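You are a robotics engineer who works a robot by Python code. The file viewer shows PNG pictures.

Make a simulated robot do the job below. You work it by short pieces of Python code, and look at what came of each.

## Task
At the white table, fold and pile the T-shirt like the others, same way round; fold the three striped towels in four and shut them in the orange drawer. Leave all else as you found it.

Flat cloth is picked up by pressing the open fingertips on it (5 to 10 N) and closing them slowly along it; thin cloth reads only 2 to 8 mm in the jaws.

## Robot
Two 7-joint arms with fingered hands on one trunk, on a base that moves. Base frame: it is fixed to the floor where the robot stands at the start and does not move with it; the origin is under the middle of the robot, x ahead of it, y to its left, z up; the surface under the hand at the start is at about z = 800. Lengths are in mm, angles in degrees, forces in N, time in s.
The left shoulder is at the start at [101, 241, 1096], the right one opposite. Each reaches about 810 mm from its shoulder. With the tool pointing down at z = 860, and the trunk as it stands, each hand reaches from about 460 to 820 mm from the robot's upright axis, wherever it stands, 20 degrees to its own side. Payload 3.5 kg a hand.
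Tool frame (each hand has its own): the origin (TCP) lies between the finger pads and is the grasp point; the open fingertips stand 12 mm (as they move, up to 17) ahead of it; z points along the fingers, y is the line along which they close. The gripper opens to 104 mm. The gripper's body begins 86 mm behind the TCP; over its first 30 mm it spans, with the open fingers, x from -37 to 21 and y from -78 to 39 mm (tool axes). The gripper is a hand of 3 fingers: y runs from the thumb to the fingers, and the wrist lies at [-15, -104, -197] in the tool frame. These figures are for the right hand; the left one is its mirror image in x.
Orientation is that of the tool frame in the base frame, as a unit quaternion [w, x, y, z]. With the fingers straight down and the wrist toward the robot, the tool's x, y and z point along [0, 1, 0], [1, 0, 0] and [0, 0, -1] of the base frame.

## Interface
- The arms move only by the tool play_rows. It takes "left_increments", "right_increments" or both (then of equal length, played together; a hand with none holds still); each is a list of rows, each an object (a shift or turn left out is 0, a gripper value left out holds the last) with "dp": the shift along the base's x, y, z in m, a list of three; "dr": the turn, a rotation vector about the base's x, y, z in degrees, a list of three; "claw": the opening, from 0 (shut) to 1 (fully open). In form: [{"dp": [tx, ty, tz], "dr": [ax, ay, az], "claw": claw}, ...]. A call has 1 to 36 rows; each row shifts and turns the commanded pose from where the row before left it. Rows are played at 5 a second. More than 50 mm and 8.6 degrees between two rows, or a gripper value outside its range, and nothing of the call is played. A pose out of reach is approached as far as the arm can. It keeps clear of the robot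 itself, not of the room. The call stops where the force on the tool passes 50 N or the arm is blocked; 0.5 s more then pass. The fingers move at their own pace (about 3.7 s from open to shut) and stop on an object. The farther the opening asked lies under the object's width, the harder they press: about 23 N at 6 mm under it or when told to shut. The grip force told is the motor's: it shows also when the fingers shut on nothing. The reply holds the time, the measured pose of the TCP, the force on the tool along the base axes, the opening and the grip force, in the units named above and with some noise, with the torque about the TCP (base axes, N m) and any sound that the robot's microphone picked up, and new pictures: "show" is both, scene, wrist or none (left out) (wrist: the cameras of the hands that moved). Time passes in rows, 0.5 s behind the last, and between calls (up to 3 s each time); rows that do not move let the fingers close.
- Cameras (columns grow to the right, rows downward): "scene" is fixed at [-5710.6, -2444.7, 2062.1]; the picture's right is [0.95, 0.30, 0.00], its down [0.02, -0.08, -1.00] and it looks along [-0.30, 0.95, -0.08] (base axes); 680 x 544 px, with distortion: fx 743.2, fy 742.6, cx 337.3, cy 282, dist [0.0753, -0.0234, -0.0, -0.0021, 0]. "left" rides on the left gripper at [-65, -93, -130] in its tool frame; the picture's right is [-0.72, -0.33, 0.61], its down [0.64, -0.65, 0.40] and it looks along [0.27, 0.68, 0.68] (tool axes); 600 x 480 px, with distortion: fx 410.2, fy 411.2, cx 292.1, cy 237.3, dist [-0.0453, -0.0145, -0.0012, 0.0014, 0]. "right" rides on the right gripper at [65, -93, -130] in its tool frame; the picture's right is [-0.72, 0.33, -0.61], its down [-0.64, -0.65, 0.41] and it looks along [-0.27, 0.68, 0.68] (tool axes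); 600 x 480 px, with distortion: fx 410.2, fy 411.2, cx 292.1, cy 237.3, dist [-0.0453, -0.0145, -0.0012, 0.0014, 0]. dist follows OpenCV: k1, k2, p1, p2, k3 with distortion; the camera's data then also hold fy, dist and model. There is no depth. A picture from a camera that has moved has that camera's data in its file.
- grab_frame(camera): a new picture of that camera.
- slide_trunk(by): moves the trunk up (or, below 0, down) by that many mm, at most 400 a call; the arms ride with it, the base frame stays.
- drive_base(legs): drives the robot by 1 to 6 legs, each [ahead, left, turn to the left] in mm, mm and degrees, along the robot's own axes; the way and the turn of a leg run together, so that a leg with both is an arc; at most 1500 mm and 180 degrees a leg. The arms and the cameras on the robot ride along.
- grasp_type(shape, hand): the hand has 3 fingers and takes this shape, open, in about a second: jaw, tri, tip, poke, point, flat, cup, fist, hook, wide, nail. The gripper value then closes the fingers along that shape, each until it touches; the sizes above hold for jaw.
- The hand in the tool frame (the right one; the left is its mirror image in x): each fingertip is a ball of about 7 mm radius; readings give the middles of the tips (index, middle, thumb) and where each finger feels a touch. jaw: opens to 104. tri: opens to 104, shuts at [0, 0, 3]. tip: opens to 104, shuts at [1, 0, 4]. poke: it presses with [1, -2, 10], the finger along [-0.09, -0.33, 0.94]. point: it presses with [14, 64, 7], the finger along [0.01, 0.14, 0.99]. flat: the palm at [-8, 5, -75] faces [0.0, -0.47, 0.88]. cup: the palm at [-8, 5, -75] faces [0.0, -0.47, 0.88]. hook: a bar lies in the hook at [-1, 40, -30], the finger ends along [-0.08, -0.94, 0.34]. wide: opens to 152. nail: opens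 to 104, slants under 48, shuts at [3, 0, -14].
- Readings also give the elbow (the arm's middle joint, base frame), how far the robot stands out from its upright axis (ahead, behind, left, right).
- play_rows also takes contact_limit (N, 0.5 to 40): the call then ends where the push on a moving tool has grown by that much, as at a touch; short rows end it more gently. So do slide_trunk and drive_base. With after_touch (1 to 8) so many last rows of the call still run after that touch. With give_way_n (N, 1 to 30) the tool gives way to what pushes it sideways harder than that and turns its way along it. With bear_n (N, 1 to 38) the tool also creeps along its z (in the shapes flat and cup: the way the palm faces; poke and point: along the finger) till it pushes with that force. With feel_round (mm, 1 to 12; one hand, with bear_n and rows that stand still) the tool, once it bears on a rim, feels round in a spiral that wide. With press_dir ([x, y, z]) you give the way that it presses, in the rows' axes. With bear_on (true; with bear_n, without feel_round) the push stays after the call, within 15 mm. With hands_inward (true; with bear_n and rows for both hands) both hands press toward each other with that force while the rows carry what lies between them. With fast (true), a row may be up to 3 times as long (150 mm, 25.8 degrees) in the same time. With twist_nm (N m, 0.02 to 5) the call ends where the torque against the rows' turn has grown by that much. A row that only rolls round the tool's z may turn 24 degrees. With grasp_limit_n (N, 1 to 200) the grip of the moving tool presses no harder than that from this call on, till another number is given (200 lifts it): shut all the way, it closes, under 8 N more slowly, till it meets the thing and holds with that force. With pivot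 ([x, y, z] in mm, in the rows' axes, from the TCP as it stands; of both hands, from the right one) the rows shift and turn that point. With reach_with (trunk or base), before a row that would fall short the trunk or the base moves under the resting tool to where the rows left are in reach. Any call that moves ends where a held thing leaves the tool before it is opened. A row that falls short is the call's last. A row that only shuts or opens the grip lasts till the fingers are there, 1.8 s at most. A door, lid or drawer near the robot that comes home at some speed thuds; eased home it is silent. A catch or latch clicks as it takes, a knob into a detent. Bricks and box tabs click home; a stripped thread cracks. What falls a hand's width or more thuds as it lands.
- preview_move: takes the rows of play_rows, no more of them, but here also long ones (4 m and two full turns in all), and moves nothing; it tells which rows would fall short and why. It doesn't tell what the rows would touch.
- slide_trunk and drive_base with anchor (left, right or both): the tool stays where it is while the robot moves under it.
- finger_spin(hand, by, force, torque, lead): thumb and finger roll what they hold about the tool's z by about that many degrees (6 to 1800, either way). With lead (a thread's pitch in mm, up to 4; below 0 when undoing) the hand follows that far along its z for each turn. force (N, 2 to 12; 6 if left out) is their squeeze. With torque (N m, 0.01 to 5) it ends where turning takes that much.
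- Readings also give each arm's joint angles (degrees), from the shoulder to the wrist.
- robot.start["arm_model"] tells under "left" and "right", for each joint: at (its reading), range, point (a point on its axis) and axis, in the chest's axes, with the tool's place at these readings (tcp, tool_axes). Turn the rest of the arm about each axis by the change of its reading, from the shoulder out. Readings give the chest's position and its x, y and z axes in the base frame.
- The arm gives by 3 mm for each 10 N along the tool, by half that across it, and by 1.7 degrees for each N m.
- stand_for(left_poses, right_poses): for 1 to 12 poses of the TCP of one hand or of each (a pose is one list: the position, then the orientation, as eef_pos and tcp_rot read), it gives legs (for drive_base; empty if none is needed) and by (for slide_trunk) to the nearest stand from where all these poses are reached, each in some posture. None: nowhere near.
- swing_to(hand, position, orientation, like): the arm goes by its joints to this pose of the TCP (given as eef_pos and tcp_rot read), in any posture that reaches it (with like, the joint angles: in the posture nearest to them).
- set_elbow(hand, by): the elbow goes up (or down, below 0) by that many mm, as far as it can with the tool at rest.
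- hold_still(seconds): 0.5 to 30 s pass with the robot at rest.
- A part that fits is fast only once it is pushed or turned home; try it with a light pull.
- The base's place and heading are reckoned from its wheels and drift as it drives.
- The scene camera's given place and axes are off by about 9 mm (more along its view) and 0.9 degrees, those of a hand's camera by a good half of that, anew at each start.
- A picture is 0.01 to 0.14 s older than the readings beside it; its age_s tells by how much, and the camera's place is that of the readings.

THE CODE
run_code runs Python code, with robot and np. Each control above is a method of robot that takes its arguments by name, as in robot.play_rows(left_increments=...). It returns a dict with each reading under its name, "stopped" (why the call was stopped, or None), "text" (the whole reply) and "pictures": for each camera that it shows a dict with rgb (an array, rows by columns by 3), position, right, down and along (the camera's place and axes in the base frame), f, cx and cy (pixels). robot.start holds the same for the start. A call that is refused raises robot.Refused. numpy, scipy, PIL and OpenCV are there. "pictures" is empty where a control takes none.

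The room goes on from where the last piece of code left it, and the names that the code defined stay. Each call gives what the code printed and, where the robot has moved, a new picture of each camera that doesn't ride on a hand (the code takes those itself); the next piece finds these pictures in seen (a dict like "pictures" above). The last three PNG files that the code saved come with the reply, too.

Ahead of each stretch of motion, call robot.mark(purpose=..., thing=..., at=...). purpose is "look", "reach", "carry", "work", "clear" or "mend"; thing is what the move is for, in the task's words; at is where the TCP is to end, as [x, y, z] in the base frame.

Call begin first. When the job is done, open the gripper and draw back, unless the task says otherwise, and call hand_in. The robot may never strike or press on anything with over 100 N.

Request:
begin()

```text
The code runs in /workdir/runs/start0.
time_s: 0.0
left_eef_pos: [344.7, 479.8, 909.1]
left_tcp_rot: [0.0, 0.707, 0.707, 0.0]
left_contact_force: [0.0, 0.0, 0.0]
left_ft_torque: [0.0, 0.0, 0.0]
left_gripper_width: 103.5
left_gripper_force: 0.0
left_shape: jaw
left_fingertips: [[-6.0, 58.5, 3.2], [10.7, 58.5, 4.1], [0.0, -58.9, 3.2]]
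left_joint angles: [-5.2, 43.9, 59.8, 131.8, 68.8, -102.7, -0.2]
left_elbow: [52.0, 468.0, 901.0]
right_eef_pos: [498.2, 20.4, 886.9]
right_tcp_rot: [-0.001, 0.708, 0.707, -0.001]
right_contact_force: [0.0, 0.0, 0.0]
right_ft_torque: [0.0, 0.0, 0.0]
right_gripper_width: 103.5
right_gripper_force: 0.1
right_shape: jaw
right_fingertips: [[5.2, 57.5, 2.5], [-10.8, 58.5, 3.8], [0.1, -58.6, 2.2]]
right_joint angles: [98.3, 11.8, -87.5, 109.5, -130.8, 96.9, -85.7]
right_elbow: [402.0, -274.0, 1072.0]
trunk travel left (down, up): [-194.0, 560.0]
robot x, y, heading: [-2.9, 0.6, 0.0]
stands out: [570.0, 240.0, 550.0, 330.0]
chest position: [82.0, -0.0, 1100.1]
chest axes: [[0.9737, 0.0, -0.2277], [0.0, 1.0, 0.0], [0.2277, 0.0, 0.9737]]
at 0 s; pictures: scene
```

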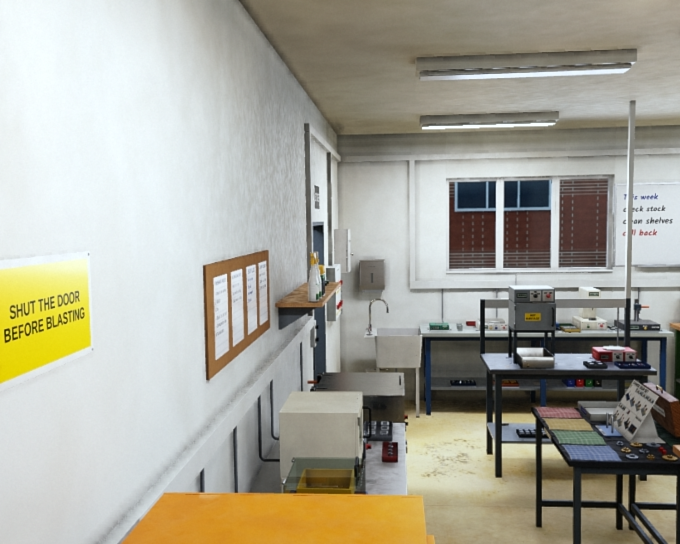

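```python
from PIL import Image
import numpy as np, json
print(robot.start.keys())
for k,v in robot.start.items():
    if k not in('pictures',): print(k, v if k!='text' else '')
for c in ['left','right','scene']:
    r=robot.grab_frame(camera=c)
    p=r['pictures'][c]
    print(c,{k:v for k,v in p.items() if k!='rgb'})
    Image.fromarray(p['rgb']).save(f'{c}.png')
```

```text
dict_keys(['stopped', 'text', 'time_s', 'left_eef_pos', 'left_tcp_rot', 'left_contact_force', 'left_ft_torque', 'left_gripper_width', 'left_gripper_force', 'left_shape', 'left_fingertips', 'left_joint angles', 'left_elbow', 'right_eef_pos', 'right_tcp_rot', 'right_contact_force', 'right_ft_torque', 'right_gripper_width', 'right_gripper_force', 'right_shape', 'right_fingertips', 'right_joint angles', 'right_elbow', 'trunk travel left (down, up)', 'robot x, y, heading', 'stands out', 'chest position', 'chest axes', 'pictures', 'arm_model'])
stopped None
text 
time_s 0.0
left_eef_pos [344.7, 479.8, 909.1]
left_tcp_rot [0.0, 0.707, 0.707, 0.0]
left_contact_force [0.0, 0.0, 0.0]
left_ft_torque [0.0, 0.0, 0.0]
left_gripper_width 103.5
left_gripper_force 0.0
left_shape jaw
left_fingertips [[-6.0, 58.5, 3.2], [10.7, 58.5, 4.1], [0.0, -58.9, 3.2]]
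left_joint angles [-5.2, 43.9, 59.8, 131.8, 68.8, -102.7, -0.2]
left_elbow [52.0, 468.0, 901.0]
right_eef_pos [498.2, 20.4, 886.9]
right_tcp_rot [-0.001, 0.708, 0.707, -0.001]
right_contact_force [0.0, 0.0, 0.0]
right_ft_torque [0.0, 0.0, 0.0]
right_gripper_width 103.5
right_gripper_force 0.1
right_shape jaw
right_fingertips [[5.2, 57.5, 2.5], [-10.8, 58.5, 3.8], [0.1, -58.6, 2.2]]
right_joint angles [98.3, 11.8, -87.5, 109.5, -130.8, 96.9, -85.7]
right_elbow [402.0, -274.0, 1072.0]
trunk travel left (down, up) [-194.0, 560.0]
robot x, y, heading [-2.9, 0.6, 0.0]
stands out [570.0, 240.0, 550.0, 330.0]
chest position [82.0, -0.0, 1100.1]
chest axes [[0.9737, 0.0, -0.2277], [0.0, 1.0, 0.0], [0.2277, 0.0, 0.9737]]
arm_model {'left': {'at': [-5.21, 43.89, 59.81, 131.8, 68.75, -102.66, -0.17], 'range': [[-66.0, 170.0], [-23.0, 147.0], [-147.0, 147.0], [2.0, 144.0], [-164.0, 164.0], [-115.0, 115.0], [-172.0, 172.0]], 'point': [[20.0, 173.5, 0.0], [20.0, 240.5, 0.0], [14.1, 303.2, -64.9], [16.2, 467.5, -200.6], [66.2, 494.5, -126.2], [152.8, 494.9, 42.1], [195.0, 494.9, 6.9]], 'axis': [[0.0, -1.0, 0.0], [0.9959, 0.0, -0.0907], [0.0654, -0.6933, 0.7177], [0.8292, -0.3624, -0.4256], [-0.4574, -0.0024, -0.8892], [0.0011, -1.0, 0.0021], [-0.7674, 0.0004, 0.6411]], 'slides': [False, False, False, False, False, False, False], 'tcp': [299.3, 479.8, -126.3], 'tool_axes': [[0.0008, 1.0, 0.0003], [0.9739, -0.0008, 0.2271], [0.2271, 0.0001, -0.9739]]}, 'right': {'at': [98.34, 11.83, -87.49, 109.49, -130.84, 96.89, -85.75], 'range': [[-66.0, 170.0], [-23.0, 147.0], [-147.0, 147.0], [2.0, 144.0], [-164.0, 164.0], [-115.0, 115.0], [-172.0, 172.0]], 'point': [[20.0, -173.5, 0.0], [20.0, -240.5, 0.0], [107.6, -259.1, 12.9], [317.7, -274.3, 44.9], [333.5, -182.2, 51.4], [307.4, 5.2, 55.5], [349.6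, 5.2, 20.2]], 'axis': [[0.0, -1.0, 0.0], [0.1451, 0.0, -0.9894], [0.9684, -0.205, 0.142], [-0.1539, -0.0429, 0.9872], [-0.1381, 0.9902, 0.0215], [-0.6396, -0.0726, -0.7653], [0.7673, -0.0001, -0.6413]], 'slides': [False, False, False, False, False, False, False], 'tcp': [453.9, 20.4, -112.9], 'tool_axes': [[0.0011, 1.0, 0.0011], [0.9739, -0.0013, 0.2268], [0.2268, 0.0009, -0.9739]]}}
left {'position': array([ 251.8,  415.1, 1038.7]), 'right': array([-0.3266, -0.7194, -0.613 ]), 'down': array([-0.6531,  0.6405, -0.4039]), 'along': array([ 0.6833,  0.2684, -0.6791]), 'f': 410.2, 'cx': 292.1, 'cy': 237.3, 'fy': 411.2, 'dist': array([-0.0453, -0.0145, -0.0012,  0.0014,  0.    ]), 'model': 'radial', 'age_s': 0.026}
right {'position': array([ 405.6,   85.5, 1017. ]), 'right': array([ 0.3264, -0.7196,  0.6128]), 'down': array([-0.6534, -0.6403, -0.4039]), 'along': array([ 0.683 , -0.2686, -0.6792]), 'f': 410.2, 'cx': 292.1, 'cy': 237.3, 'fy': 411.2, 'dist': array([-0.0453, -0.0145, -0.0012,  0.0014,  0.    ]), 'model': 'radial', 'age_s': 0.013}
scene {'position': array([-5710.6, -2444.7,  2062.1]), 'right': array([0.9547, 0.2977, 0.    ]), 'down': array([ 0.0236, -0.0756, -0.9969]), 'along': array([-0.2967,  0.9517, -0.0792]), 'f': 743.2, 'cx': 337.3, 'cy': 282.0, 'fy': 742.6, 'dist': array([ 0.0753, -0.0234, -0.    , -0.0021,  0.    ]), 'model': 'radial', 'age_s': 0.043}
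at 0 s; pictures: left.png, right.png, scene.png
```

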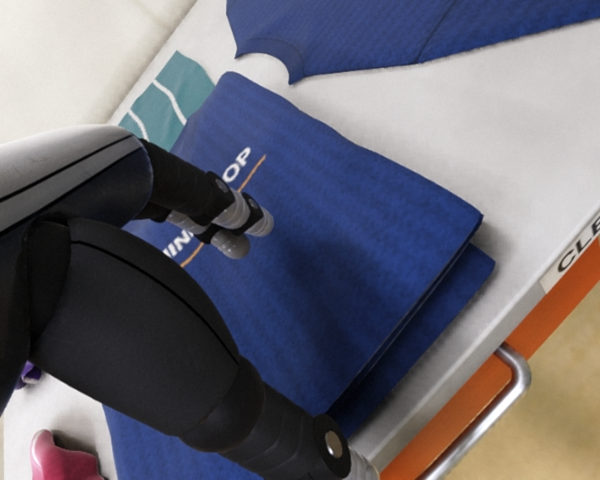

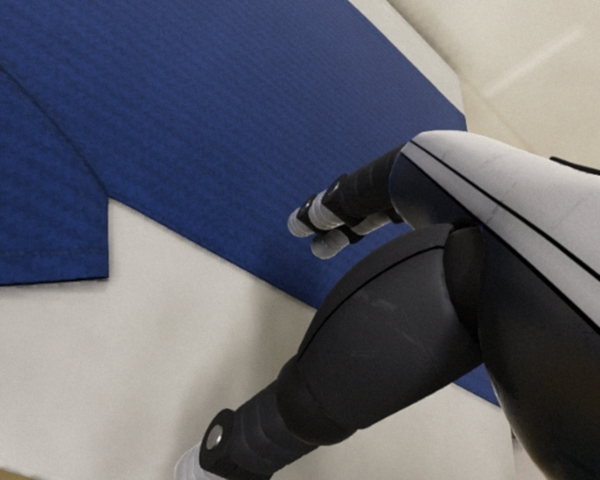

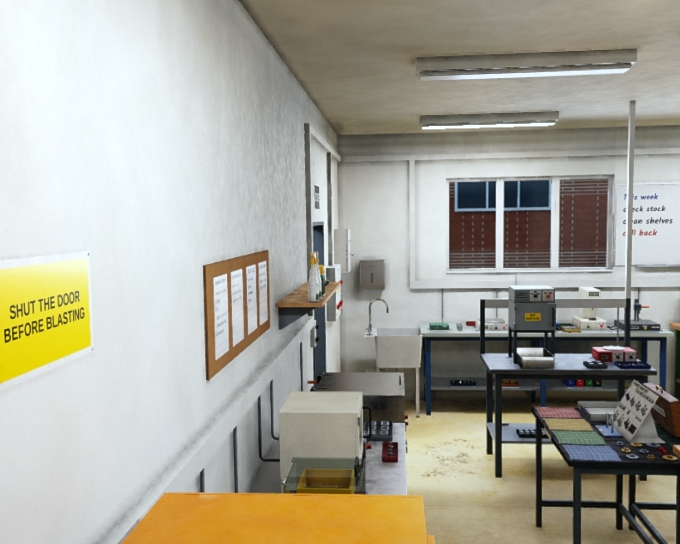

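```python
import cv2
from scipy.spatial.transform import Rotation as Rot
from PIL import ImageDraw
def proj(p,P):
    P=np.asarray(P,float); d=P-np.array(p['position'])
    X=d@np.array(p['right']);Y=d@np.array(p['down']);Z=d@np.array(p['along'])
    Zs=np.where(Z>1,Z,1)
    x=X/Zs;y=Y/Zs
    k1,k2,p1,p2,k3=p['dist']; r2=x*x+y*y
    s=1+k1*r2+k2*r2*r2
    xd=x*s+2*p1*x*y+p2*(r2+2*x*x); yd=y*s+p1*(r2+2*y*y)+2*p2*x*y
    u=p['f']*xd+p['cx']; v=p['fy']*yd+p['cy']
    bad=(Z<=1)|(r2>1.5)
    return np.where(bad,-1e4,u),np.where(bad,-1e4,v)
def ray(p,u,v):
    K=np.array([[p['f'],0,p['cx']],[0,p['fy'],p['cy']],[0,0,1]])
    x,y=cv2.undistortPoints(np.array([[[u,v]]],float),K,np.array(p['dist']))[0,0]
    d=x*np.array(p['right'])+y*np.array(p['down'])+np.array(p['along'])
    return d/np.linalg.norm(d)
def onz(p,u,v,z=800):
    d=ray(p,u,v);o=np.array(p['position']);return o+d*(z-o[2])/d[2]
def tri(obs):
    A=np.zeros((3,3));b=np.zeros(3)
    for p,u,v in obs:
        d=ray(p,u,v);M=np.eye(3)-np.outer(d,d);A+=M;b+=M@np.array(p['position'])
    X=np.linalg.solve(A,b)
    return X,[np.round(np.array(proj(p,X))-[u,v],1) for p,u,v in obs]
def ortho(p,xr,yr,z=800,s=1.0):
    xs=np.arange(xr[1],xr[0],-1/s);ys=np.arange(yr[1],yr[0],-1/s)
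    Yg,Xg=np.meshgrid(ys,xs)
    P=np.stack([Xg,Yg,np.full_like(Xg,z)],-1)
    u,v=proj(p,P)
    im=cv2.remap(p['rgb'],u.astype(np.float32),v.astype(np.float32),cv2.INTER_CUBIC)
    m=(u>=0)&(u<p['rgb'].shape[1]-1)&(v>=0)&(v<p['rgb'].shape[0]-1)
    return im,m
def grid(im,xr,yr,s=1.0,step=100,pts=None):
    I=Image.fromarray(im).convert('RGB');D=ImageDraw.Draw(I,'RGBA')
    for x in range(int(np.ceil(xr[0]/step))*step,int(xr[1])+1,step):
        r=(xr[1]-x)*s;D.line([(0,r),(I.size[0],r)],fill=(255,255,0,90));D.text((2,r+1),str(x),fill=(255,0,0,255))
    for y in range(int(np.ceil(yr[0]/step))*step,int(yr[1])+1,step):
        c=(yr[1]-y)*s;D.line([(c,0),(c,I.size[1])],fill=(255,255,0,90));D.text((c+2,2),str(y),fill=(255,0,0,255))
    if pts is not None:
        for q in pts:
            c=(yr[1]-q[1])*s;r=(xr[1]-q[0])*s;D.ellipse([c-3,r-3,c+3,r+3],outline=(255,0,255,255))
    return I
def top(ps,xr=(100,1100),yr=(-700,900),z=800,s=0.8,name='top.png',step=100,pts=None):
    out=None
    for p in ps:
        im,m=ortho(p,xr,yr,z,s)
        if out is None: out=np.zeros_like(im)
        out[m]=im[m]
    grid(out,xr,yr,s,step,pts).save(name)
def snap(c): return robot.grab_frame(camera=c)['pictures'][c]
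L0=snap('left');R0=snap('right')
top([L0,R0],xr=(0,1300),yr=(-900,1200),s=0.6)
```

```text
at 0 s; pictures: top.png
```

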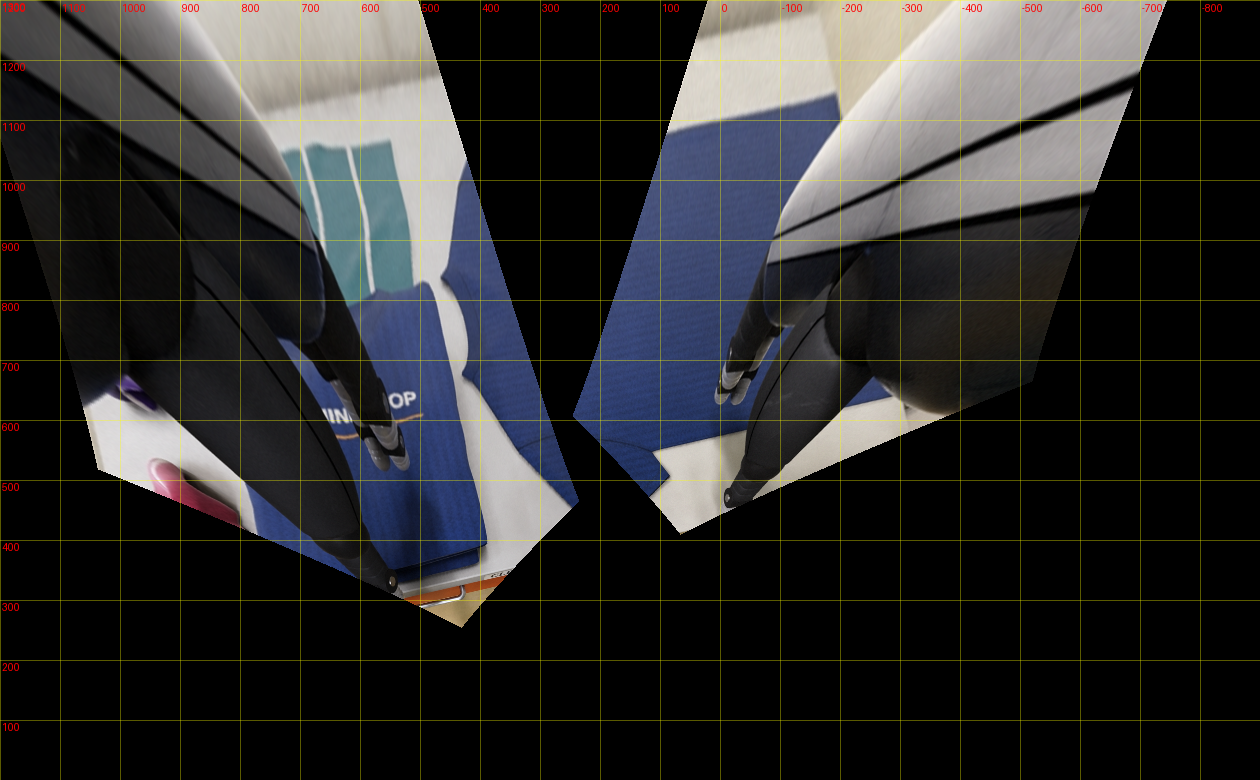

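```python
S={}
def upd(r):
    for k,v in r.items():
        if k not in('pictures','text'): S[k]=v
    return r
upd(robot.start)
def Rq(q): return Rot.from_quat([q[1],q[2],q[3],q[0]])
def qR(R):
    x,y,z,w=R.as_quat(); return [float(w),float(x),float(y),float(z)]
def pose(h): return np.array(S[h+'_eef_pos'],float),Rq(S[h+'_tcp_rot'])
def brief(r=None):
    if r is not None and r.get('stopped'): print('STOPPED',r['stopped'])
    for h in('left','right'):
        print(h,S[h+'_eef_pos'],S[h+'_tcp_rot'],'F',S[h+'_contact_force'],'w',S[h+'_gripper_width'],'gf',S[h+'_gripper_force'],'q',S[h+'_joint angles'],'elb',S[h+'_elbow'])
    print('t',S['time_s'],'base',S['robot x, y, heading'],'trunk',S['trunk travel left (down, up)'],'chest',S['chest position'],S['chest axes'][2],'out',S['stands out'])
def sv(p,n): Image.fromarray(p['rgb']).save(n)
robot.mark(purpose='look',thing='the white table with T-shirt and towels',at=[498,20,1267])
r=upd(robot.slide_trunk(by=380));print(r['text'])
L1=snap('left');R1=snap('right')
sv(L1,'l.png');sv(R1,'r.png')
top([L1,R1],xr=(0,1500),yr=(-900,1500),s=0.5)
```

```text
time_s: 5.4
left_eef_pos: [344.9, 480.2, 1288.7]
left_tcp_rot: [-0.001, 0.708, 0.706, -0.001]
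left_contact_force: [-0.3, 0.0, -0.1]
left_ft_torque: [0.01, -0.04, 0.0]
left_gripper_width: 103.5
left_gripper_force: 0.1
left_shape: jaw
left_fingertips: [[-6.0, 58.5, 3.2], [10.7, 58.5, 4.1], [0.0, -58.9, 3.2]]
left_joint angles: [-6.2, 52.4, 40.0, 121.1, 62.6, -95.4, 4.2]
left_elbow: [24.9, 491.0, 1308.0]
right_eef_pos: [498.1, 20.5, 1266.2]
right_tcp_rot: [0.0, 0.708, 0.707, -0.001]
right_contact_force: [0.0, 0.2, -0.5]
right_ft_torque: [-0.03, -0.04, -0.04]
right_gripper_width: 103.5
right_gripper_force: 0.0
right_shape: jaw
right_fingertips: [[5.2, 57.5, 2.5], [-10.8, 58.5, 3.8], [0.1, -58.6, 2.2]]
right_joint angles: [95.7, 9.5, -99.3, 91.7, -122.4, 78.2, -91.7]
right_elbow: [324.0, -262.0, 1502.0]
trunk travel left (down, up): [-574.0, 180.0]
robot x, y, heading: [-2.9, 0.6, 0.0]
stands out: [570.0, 240.0, 570.0, 320.0]
chest position: [3.0, 0.0, 1479.4]
chest axes: [[1.0, 0.0, -0.0084], [0.0, 1.0, 0.0], [0.0084, 0.0, 1.0]]
at 5 s; pictures: scene, l.png, r.png, top.png
```

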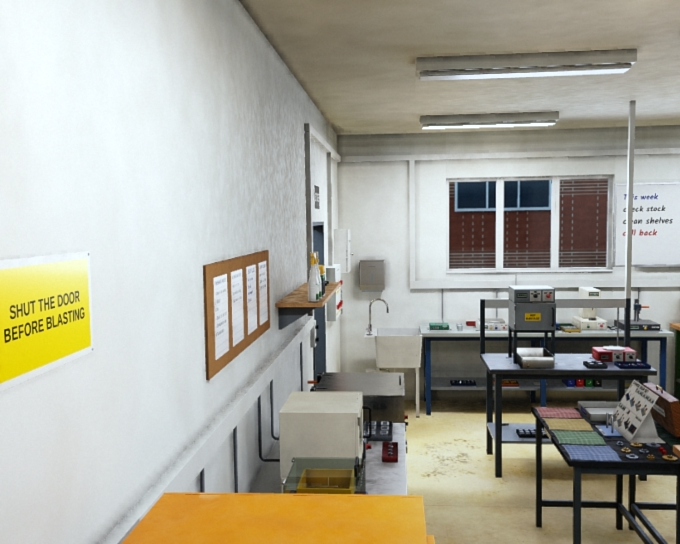

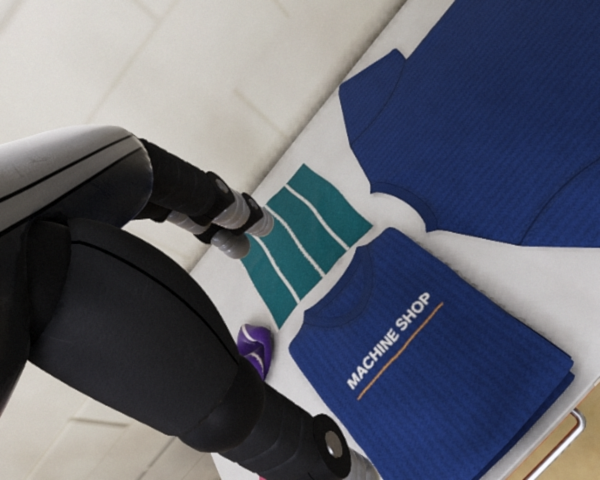

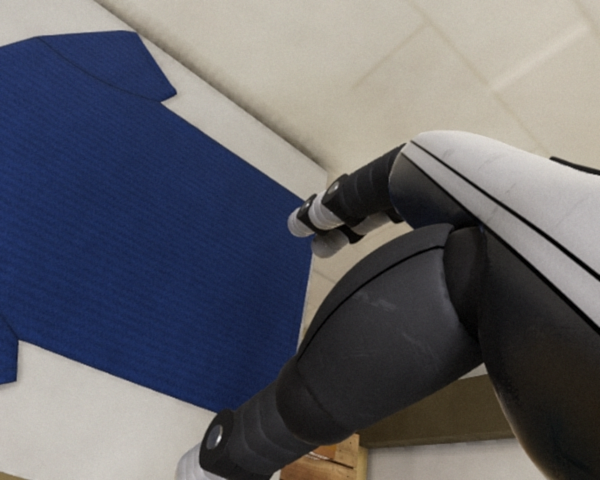

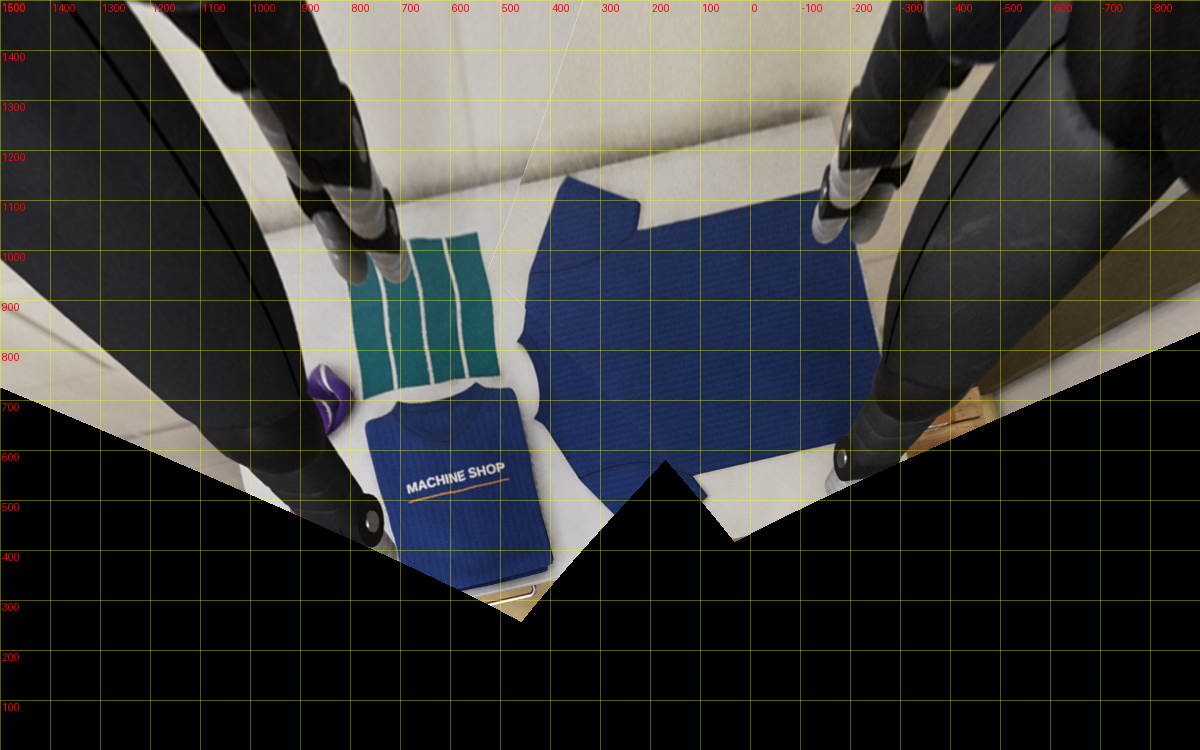

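```python
RD=Rq([0,0.70711,0.70711,0])
def Rz(a): return Rot.from_euler('z',a,degrees=True)
def Ry(a): return Rot.from_euler('y',a,degrees=True)
def Rx(a): return Rot.from_euler('x',a,degrees=True)
def ori(yaw=0,pitch=0,roll=0):
    # pitch>0: fingers point forward (away); roll>0: fingers point to the left
    return Rz(yaw)*Ry(-pitch)*Rx(roll)*RD
CAM={}
for h,p in(('left',L1),('right',R1)):
    t,R=pose(h);M=R.as_matrix()
    CAM[h]=dict(pos=M.T@(p['position']-t),right=M.T@p['right'],down=M.T@p['down'],along=M.T@p['along'])
def vcam(h,t,R):
    M=R.as_matrix();c=CAM[h]
    return dict(position=np.array(t)+M@c['pos'],right=M@c['right'],down=M@c['down'],along=M@c['along'],f=410.2,fy=411.2,cx=292.1,cy=237.3,dist=L1['dist'])
MASK={}
m=np.zeros((480,600),np.uint8);cv2.fillPoly(m,[np.array([(0,140),(120,120),(275,205),(265,250),(220,262),(190,260),(250,370),(350,430),(385,480),(200,480),(190,450),(30,360),(0,440)])],1);MASK['left']=m
m=np.zeros((480,600),np.uint8);cv2.fillPoly(m,[np.array([(600,170),(430,125),(285,210),(310,258),(350,255),(290,360),(205,420),(170,480),(270,480),(350,440),(480,370),(520,480),(600,480)])],1);MASK['right']=m
def visible(h,t,R,P):
    u,v=proj(vcam(h,t,R),np.array(P,float))
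    ok=(u>0)&(u<599)&(v>0)&(v<479)
    return ok&(MASK[h][np.clip(v,0,479).astype(int),np.clip(u,0,599).astype(int)]==0)
def footprint(h,t,R,xr=(0,1500),yr=(-900,1500),s=0.25,z=800):
    xs=np.arange(xr[1],xr[0],-1/s);ys=np.arange(yr[1],yr[0],-1/s)
    Yg,Xg=np.meshgrid(ys,xs);P=np.stack([Xg,Yg,np.full_like(Xg,z)],-1)
    ok=visible(h,t,R,P)
    out=np.zeros(ok.shape+(3,),np.uint8)
    for p in (L1,R1):
        im,m=ortho(p,xr,yr,z,s);out[m]=im[m]
    out[~ok]=(out[~ok]*0.3).astype(np.uint8);out[ok]=np.maximum(out[ok],60)
    return np.array(grid(out,xr,yr,s,200))
c=[('left',[330,620,1290],ori(60,-10)),('left',[300,620,1290],ori(80,-15)),('right',[400,-100,1270],ori(-60,0)),('right',[400,100,1270],ori(50,-10))]
ims=[footprint(*a) for a in c]
Image.fromarray(np.vstack([np.hstack(ims[:2]),np.hstack(ims[2:])])).save('fp.png')
def rows_to(h,t,R,claw=None,n=None,start=None,v=40,w=7.5):
    t0,R0=start if start is not None else pose(h)
    t=np.array(t,float);rv=(R*R0.inv()).as_rotvec(degrees=True)
    if n is None:n=max(1,int(np.ceil(max(np.linalg.norm(t-t0)/v,np.linalg.norm(rv)/w))))
    rows=[]
    for i in range(n):
        d=dict(dp=list((t-t0)/n/1000),dr=list(rv/n))
        if claw is not None:d['claw']=claw
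        rows.append(d)
    return rows
for a in c:
    r=robot.preview_move(**{a[0]+'_increments':rows_to(*a)});print(r['text'][:600]);print(r.keys())
```

```text
every row is in reach
left fingertips at the last pose, as now bent (base frame): [[363.0, 665.0, 1277.0], [348.0, 675.0, 1276.0], [300.0, 569.0, 1298.0]]
dict_keys(['stopped', 'text', 'every row is in reach', 'left fingertips at the last pose, as now bent (base frame)', 'pictures'])
every row is in reach
left fingertips at the last pose, as now bent (base frame): [[315.0, 673.0, 1272.0], [298.0, 677.0, 1271.0], [290.0, 563.0, 1303.0]]
dict_keys(['stopped', 'text', 'every row is in reach', 'left fingertips at the last pose, as now bent (base frame)', 'pictures'])
every row is in reach
right fingertips at the last pose, as now bent (base frame): [[434.0, -148.0, 1268.0], [420.0, -157.0, 1267.0], [370.0, -49.0, 1269.0]]
dict_keys(['stopped', 'text', 'every row is in reach', 'right fingertips at the last pose, as now bent (base frame)', 'pictures'])
every row is in reach
right fingertips at the last pose, as now bent (base frame): [[432.0, 147.0, 1257.0], [445.0, 137.0, 1256.0], [363.0, 55.0, 1279.0]]
dict_keys(['stopped', 'text', 'every row is in reach', 'right fingertips at the last pose, as now bent (base frame)', 'pictures'])
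at 5 s; pictures: scene, fp.png
```

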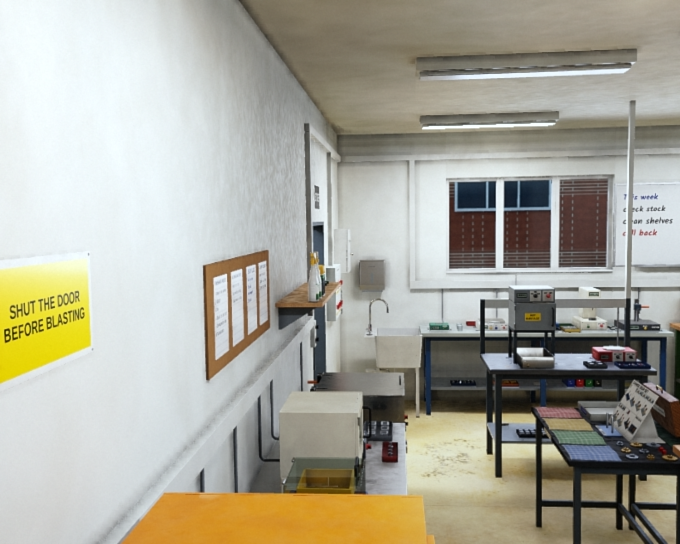

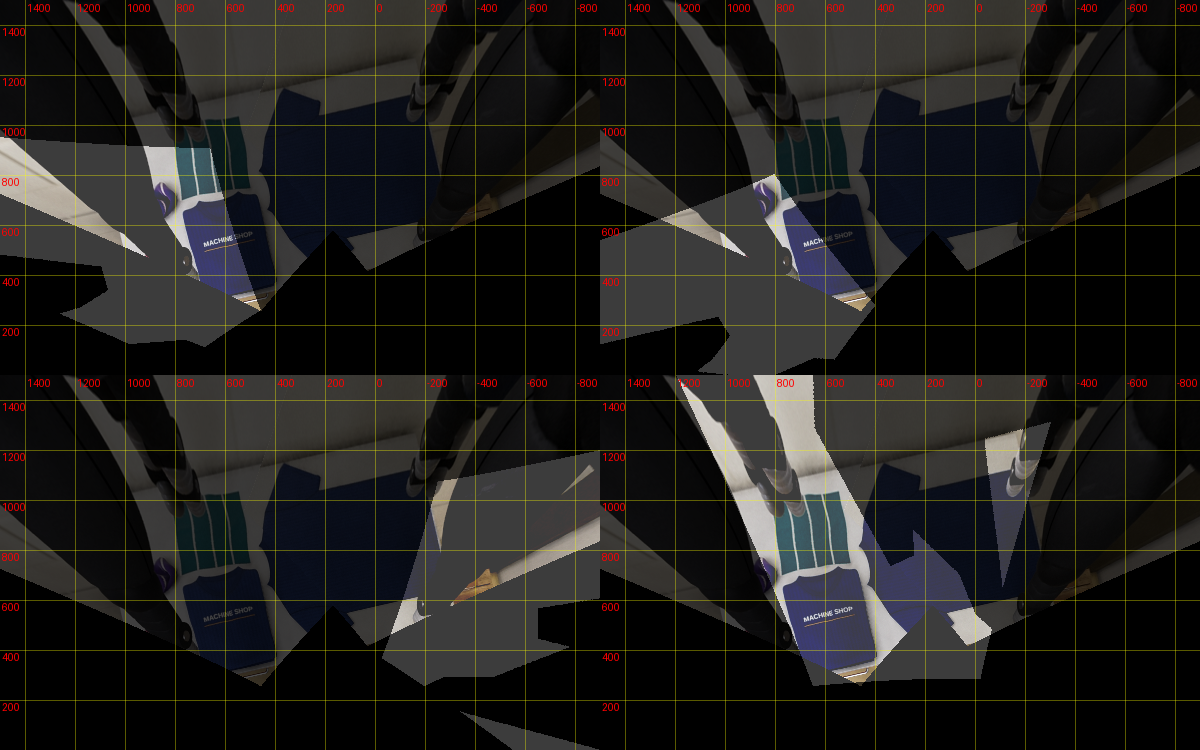

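```python
from scipy.spatial.transform import Slerp
def ease(n):
    s=np.linspace(0,1,n+1)
    return s if n<4 else 0.55*s+0.45*(1-np.cos(np.pi*s))/2
def seq_rows(start,poses):
    rows=[];t0,R0=start
    for q in poses:
        t,R=np.array(q[0],float),q[1]
        d=dict(dp=[float(a) for a in (t-t0)/1000],dr=[float(a) for a in (R*R0.inv()).as_rotvec(degrees=True)])
        if len(q)>2 and q[2] is not None:d['claw']=float(q[2])
        rows.append(d);t0,R0=t,R
    return rows
def line(start,t,R,n,claw=None,ez=True):
    t0,R0=start[0],start[1];t=np.array(t,float);rv=(R*R0.inv()).as_rotvec()
    ss=ease(n)[1:] if ez else np.linspace(0,1,n+1)[1:]
    return [(t0+(t-t0)*s,Rot.from_rotvec(rv*s)*R0,claw) for s in ss]
def nneed(start,t,R,v=36,w=6.5):
    return max(1,int(np.ceil(max(np.linalg.norm(np.array(t)-start[0])/v,(R*start[1].inv()).magnitude()*57.3/w))))
def play(P,preview=False,show=None,quiet=False,**kw):
    args={h+'_increments':seq_rows(pose(h),p) for h,p in P.items()}
    if preview:
        r=robot.preview_move(**args);print(r['text'][:900]);return r
    if show:kw['show']=show
    r=upd(robot.play_rows(**args,**kw))
    if not quiet:brief(r)
    return r
def go(left=None,right=None,n=None,v=36,w=6.5,ez=True,**kw):
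    T={h:a for h,a in(('left',left),('right',right)) if a is not None}
    if n is None:n=max(nneed(pose(h),a[0],a[1],v,w) for h,a in T.items())
    return play({h:line(pose(h),a[0],a[1],n,a[2] if len(a)>2 else None,ez) for h,a in T.items()},**kw)
robot.mark(purpose='look',thing='the three striped towels and the orange drawer',at=[290,560,1290])
go(left=([290,560,1290],ori(55,-8)),right=([430,-120,1270],ori(-50,0)))
L2=snap('left');R2=snap('right')
sv(L2,'l.png');sv(R2,'r.png')
top([L2,R2],xr=(0,1500),yr=(-900,1500),s=0.5)
```

```text
left [289.7, 559.8, 1290.5] [-0.02, 0.299, 0.952, -0.065] F [0.2, -0.6, -0.8] w 103.5 gf 0.1 q [-25.4, 63.0, 50.5, 120.3, 50.8, -105.0, 54.2] elb [-12.0, 519.0, 1366.0]
right [429.8, -120.2, 1271.1] [0.002, 0.939, 0.344, 0.003] F [-0.5, 0.6, 0.0] w 103.7 gf 0.2 q [105.1, 19.6, -108.2, 110.5, -106.2, 101.0, -41.5] elb [309.0, -316.0, 1545.0]
t 7.7 base [-2.9, 0.6, 0.0] trunk [-574.0, 180.0] chest [2.9, 0.1, 1479.2] [0.0083, 0.0, 1.0] out [480.0, 240.0, 640.0, 380.0]
at 8 s; pictures: scene, l.png, r.png, top.png
```

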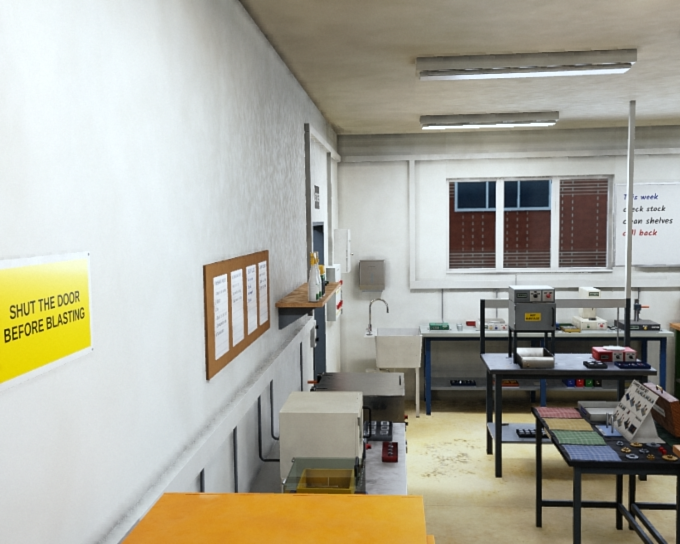

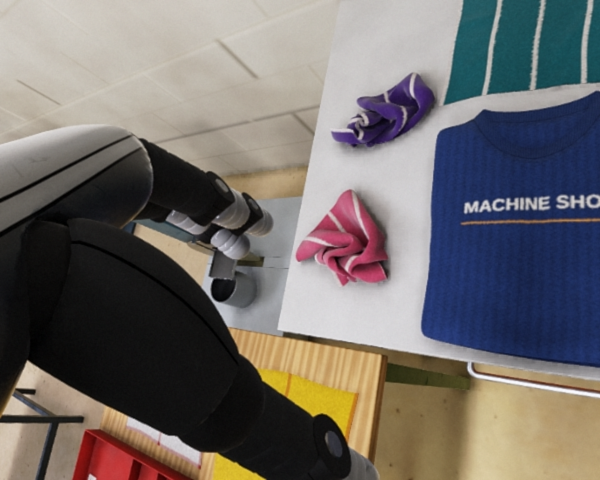

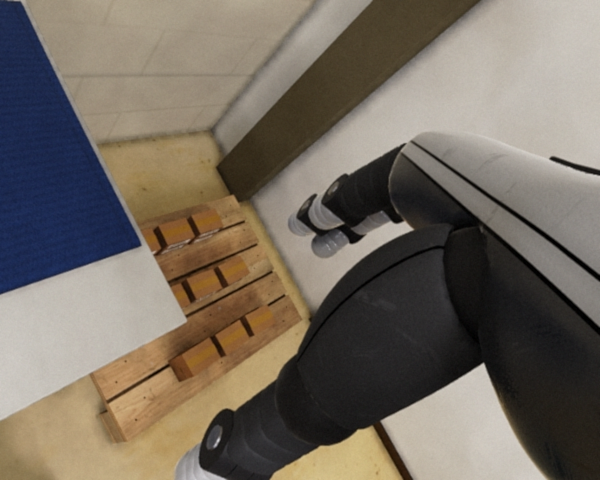

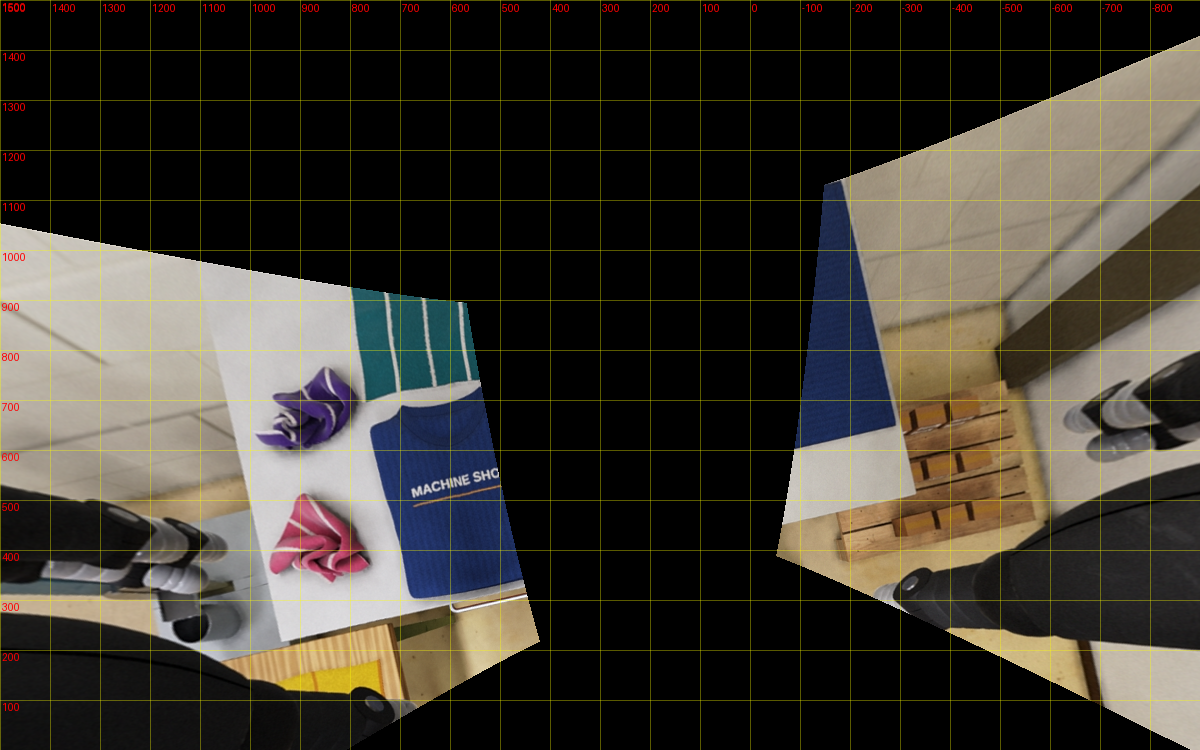

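```python
def crop(p,box,k=3,name=None,step=20):
    x0,y0,x1,y1=box
    im=cv2.resize(p['rgb'][y0:y1,x0:x1],None,fx=k,fy=k,interpolation=cv2.INTER_CUBIC)
    I=Image.fromarray(im);D=ImageDraw.Draw(I,'RGBA')
    if step:
      for x in range((x0//step+1)*step,x1,step):
        c=(x-x0+.5)*k;D.line([(c,0),(c,8)],fill=(255,0,0,255));D.text((c+2,8),str(x),fill=(255,0,0,255))
        for y in range((y0//step+1)*step,y1,step):
            r=(y-y0+.5)*k;D.ellipse([c-1,r-1,c+1,r+1],fill=(255,255,0,200))
      for y in range((y0//step+1)*step,y1,step):
        r=(y-y0+.5)*k;D.line([(0,r),(8,r)],fill=(255,0,0,255));D.text((10,r-4),str(y),fill=(255,0,0,255))
    if name:I.save(name)
    return I
def bright(p,g=0.6):
    q=dict(p);q['rgb']=(255*(p['rgb']/255.)**g).astype(np.uint8);return q
crop(bright(L0),(200,40,600,480),2.5,'a.png');crop(bright(L1),(230,140,600,480),3,'b.png');crop(bright(L2),(240,40,600,440),3,'c.png')
```

```text
at 8 s; pictures: a.png, b.png, c.png
```

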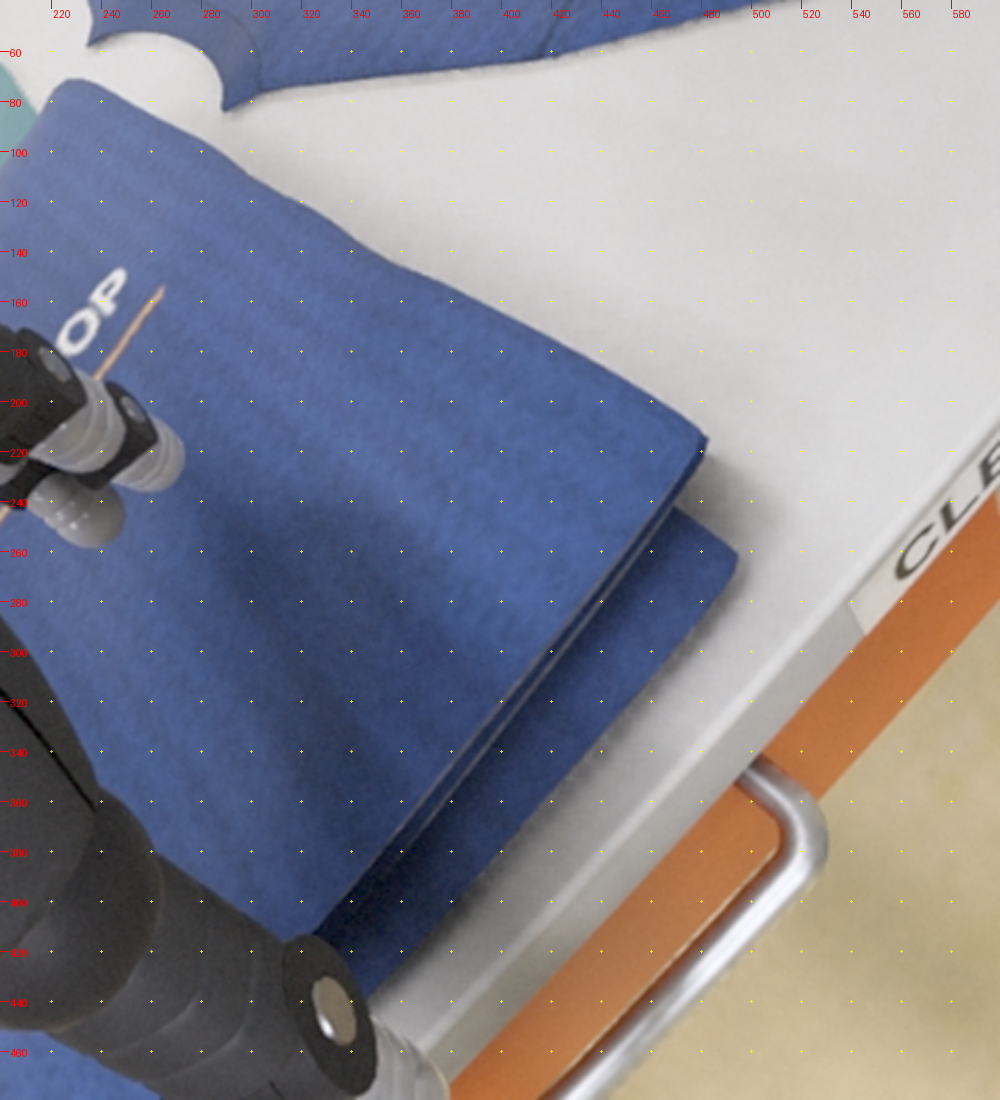

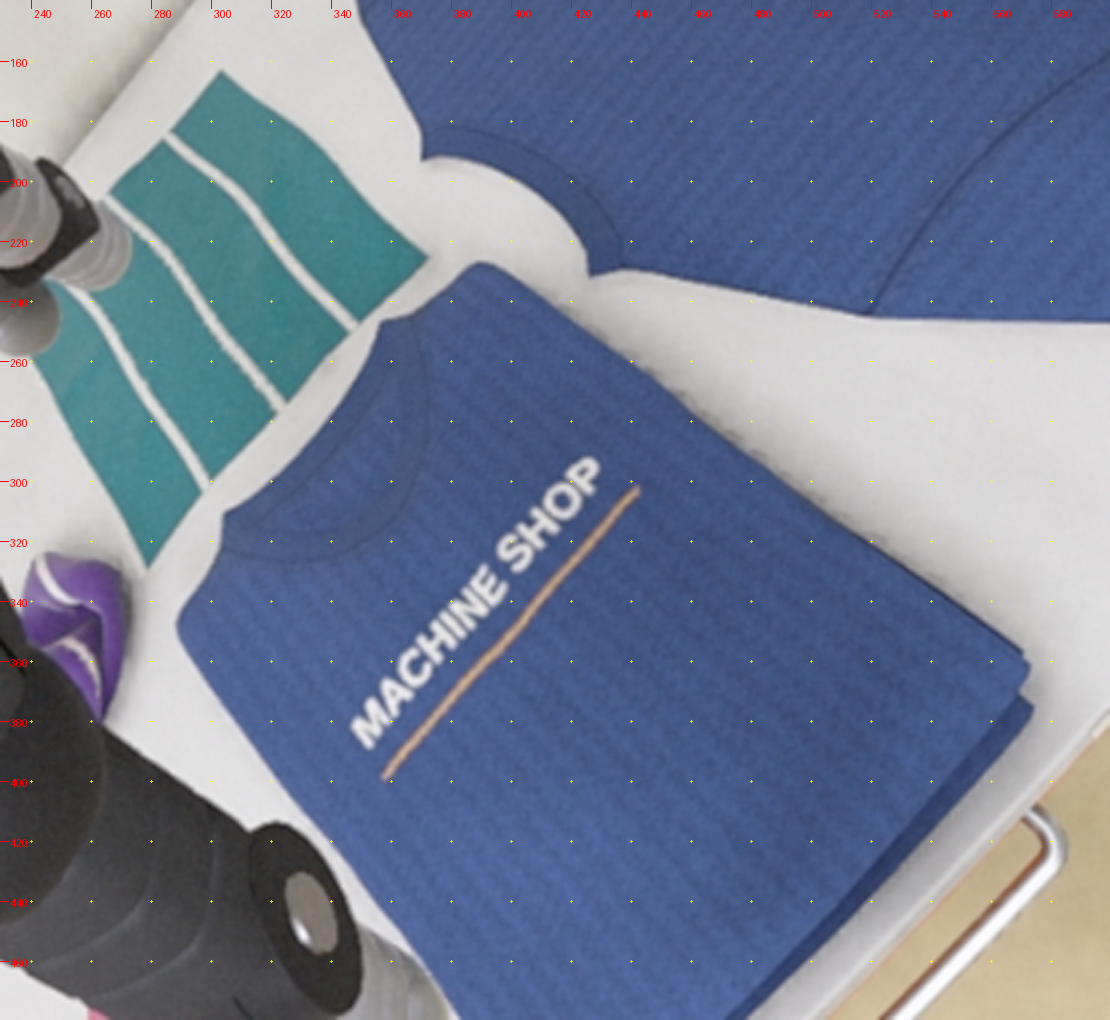

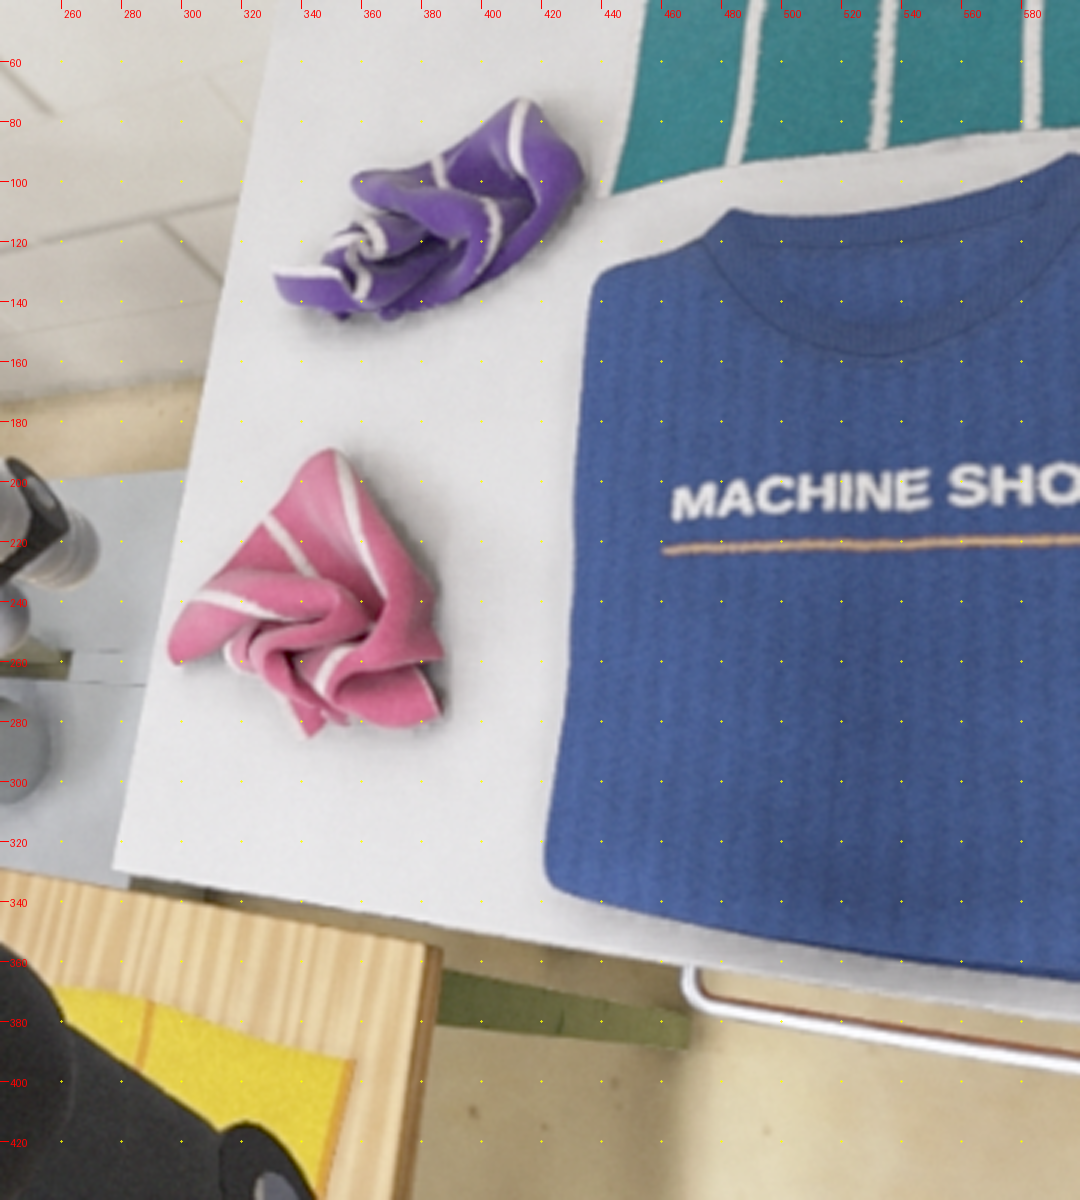

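```python
np.set_printoptions(precision=1,suppress=True,linewidth=160)
for n,o in dict(lineR=[(L0,264,155),(L1,442,302)],lineL=[(L1,357,399),(L2,460,223)],colN=[(L0,288,83),(L1,426,231)],colF=[(L0,234,58),(L1,370,193)],teal=[(L1,279,329),(L2,443,105)],hand=[(L0,520,378),(L1,581,423)],pc=[(L0,482,216),(L1,572,359)],pl=[(L0,494,263),(L1,574,375)],tealFR=[(L0,177,51),(L1,303,163)],pcolL=[(L1,304,311),(L2,484,109)],pcolR=[(L1,356,247),(L2,597,91)],seam=[(L0,415,63),(L1,519,245)],pit=[(R0,108,197),(R1,19,340)],slv=[(R0,108,277),(R1,17,381)]).items():
    print(n,*tri(o))
for n,p,u,v in [('FL',L2,277,329),('FR',R2,187,321),('BR',R1,327,172),('hemN',R2,142,245),('hemF',R2,33,1),('wood',L2,387,356)]:
    print(n,onz(p,u,v,800))
print('floor corner',onz(R2,212,130,0),'pallet',onz(R2,125,441,120),onz(R2,300,320,120),onz(R2,91,376,120),'wall',onz(R2,310,315,0),onz(R2,400,475,0))
print('wood leg foot',onz(L2,470,380,0),onz(L2,387,356,750),onz(L2,387,356,900))
```

```text
lineR [513.5 474.9 864.7] [array([-0.5,  0.6]), array([ 0.3, -0.3])]
lineL [462.2 646.3 886.7] [array([ 0.1, -0.4]), array([-0.4,  0.2])]
colN [656.4 430.5 813. ] [array([-0.4,  0.4]), array([ 0.3, -0.3])]
colF [806.  464.6 813.5] [array([-0.3,  0.4]), array([ 0.3, -0.3])]
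teal [664.4 743.6 851.3] [array([-0.,  0.]), array([ 0., -0.])]
hand [319.7 436.8 743.3] [array([-0.4,  0.5]), array([ 0.2, -0.2])]
pc [369.  395.1 843. ] [array([-1.7,  1. ]), array([ 0.8, -0.3])]
pl [359.2 405.  812.6] [array([-1.3,  0.8]), array([ 0.6, -0.3])]
tealFR [1023.4  544.4  810.1] [array([-0.2,  0.3]), array([ 0.2, -0.3])]
pcolL [634.4 663.6 888.9] [array([ 0.1, -0.8]), array([-0.8,  0.6])]
pcolR [659.8 528.5 898.3] [array([ 0. , -0.2]), array([-0.2,  0.2])]
seam [538.1 342.  809.8] [array([-1.1,  0.8]), array([ 0.7, -0.3])]
pit [549.7 114.7 796.4] [array([0.1, 0.1]), array([-0.1, -0. ])]
slv [510.2  84.5 795.4] [array([0.2, 0.1]), array([-0.1, -0.1])]
FL [217.7 937.8 800. ]
FR [ 512.7 -331.4  800. ]
BR [1269.5 -158.3  800. ]
hemN [ 650.1 -292.2  800. ]
hemF [1147.8 -203.   800. ]
wood [254.1 716.9 800. ]
floor corner [ 1531.  -1182.7     0. ] pallet [ 331.4 -407.4  120. ] [  507.9 -1197.5   120. ] [ 531.6 -361.   120. ] wall [  524.3 -1380.4     0. ] [ -301.8 -1567.8     0. ]
wood leg foot [229.1 756.4   0. ] [250.5 737.1 750. ] [261.5 676.5 900. ]
at 8 s; pictures: none, as the robot has not moved
```

```python
AM=robot.start['arm_model']
def fk(h,q,full=False):
    m=AM[h];M=np.eye(3);t=np.zeros(3);pts=[];axs=[]
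    for i in range(7):
        a=np.array(m['axis'][i]);a=a/np.linalg.norm(a);p=np.array(m['point'][i])
        pts.append(M@p+t);axs.append(M@a)
        th=np.radians(q[i]-m['at'][i]);K=np.array([[0,-a[2],a[1]],[a[2],0,-a[0]],[-a[1],a[0],0]])
        Ri=np.eye(3)+np.sin(th)*K+(1-np.cos(th))*K@K
        t=M@(p-Ri@p)+t;M=M@Ri
    tcp=M@np.array(m['tcp'])+t;R=M@np.array(m['tool_axes']).T
    return (tcp,R,np.array(pts),np.array(axs)) if full else (tcp,R)
def chest(): return np.array(S['chest position']),np.array(S['chest axes']).T
for h in('left','right'):
    c,C=chest();t,R,pts,axs=fk(h,S[h+'_joint angles'],True);print(c+C@t,S[h+'_eef_pos'],(Rot.from_matrix(C@R)*pose(h)[1].inv()).magnitude()*57.3);print((C@pts.T).T+c)
for x,p in[(800,0),(850,0),(900,0),(950,0),(1000,0),(1050,0),(900,30),(1000,30),(1100,30)]:
    r=robot.stand_for(right_poses=[[x,-240,812]+qR(ori(0,p))]);print(x,p,r['text'])
```

```text
[ 289.5  559.8 1290.1] [289.7, 559.8, 1290.5] 0.11561731591500633
[[  22.9  173.6 1479. ]
 [  22.9  240.6 1479. ]
 [   5.   321.2 1442.1]
 [ -11.8  519.4 1365.7]
 [  71.9  533.5 1405.1]
 [ 233.4  505.6 1499.8]
 [ 248.8  527.6 1451.8]]
[ 429.6 -119.9 1270.8] [429.8, -120.2, 1271.1] 0.1388098464314071
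[[  22.9 -173.4 1479. ]
 [  22.9 -240.4 1479. ]
 [ 105.3 -270.8 1500.6]
 [ 308.9 -315.9 1544.4]
 [ 341.2 -230.7 1522.7]
 [ 349.5  -49.9 1467.6]
 [ 371.1  -75.2 1423.8]]
800 0 legs: [[150.0, 0.0, 0.0]]
by: -400.0
850 0 legs: [[150.0, 0.0, 0.0]]
by: -500.0
900 0 legs: [[225.0, 0.0, 0.0]]
by: -400.0
950 0 legs: [[225.0, 0.0, 0.0], [0.0, 0.0, 15.0]]
by: -400.0
1000 0 legs: [[375.0, -75.0, 0.0], [0.0, 0.0, 15.0]]
by: -300.0
1050 0 legs: [[375.0, -75.0, 0.0], [0.0, 0.0, 15.0]]
by: -300.0
900 30 legs: [[150.0, 0.0, 0.0]]
by: -500.0
1000 30 legs: [[150.0, 0.0, 0.0], [0.0, 0.0, 15.0]]
by: -500.0
1100 30 legs: [[375.0, -75.0, 0.0], [0.0, 0.0, 15.0]]
by: -300.0
at 8 s; pictures: scene
```

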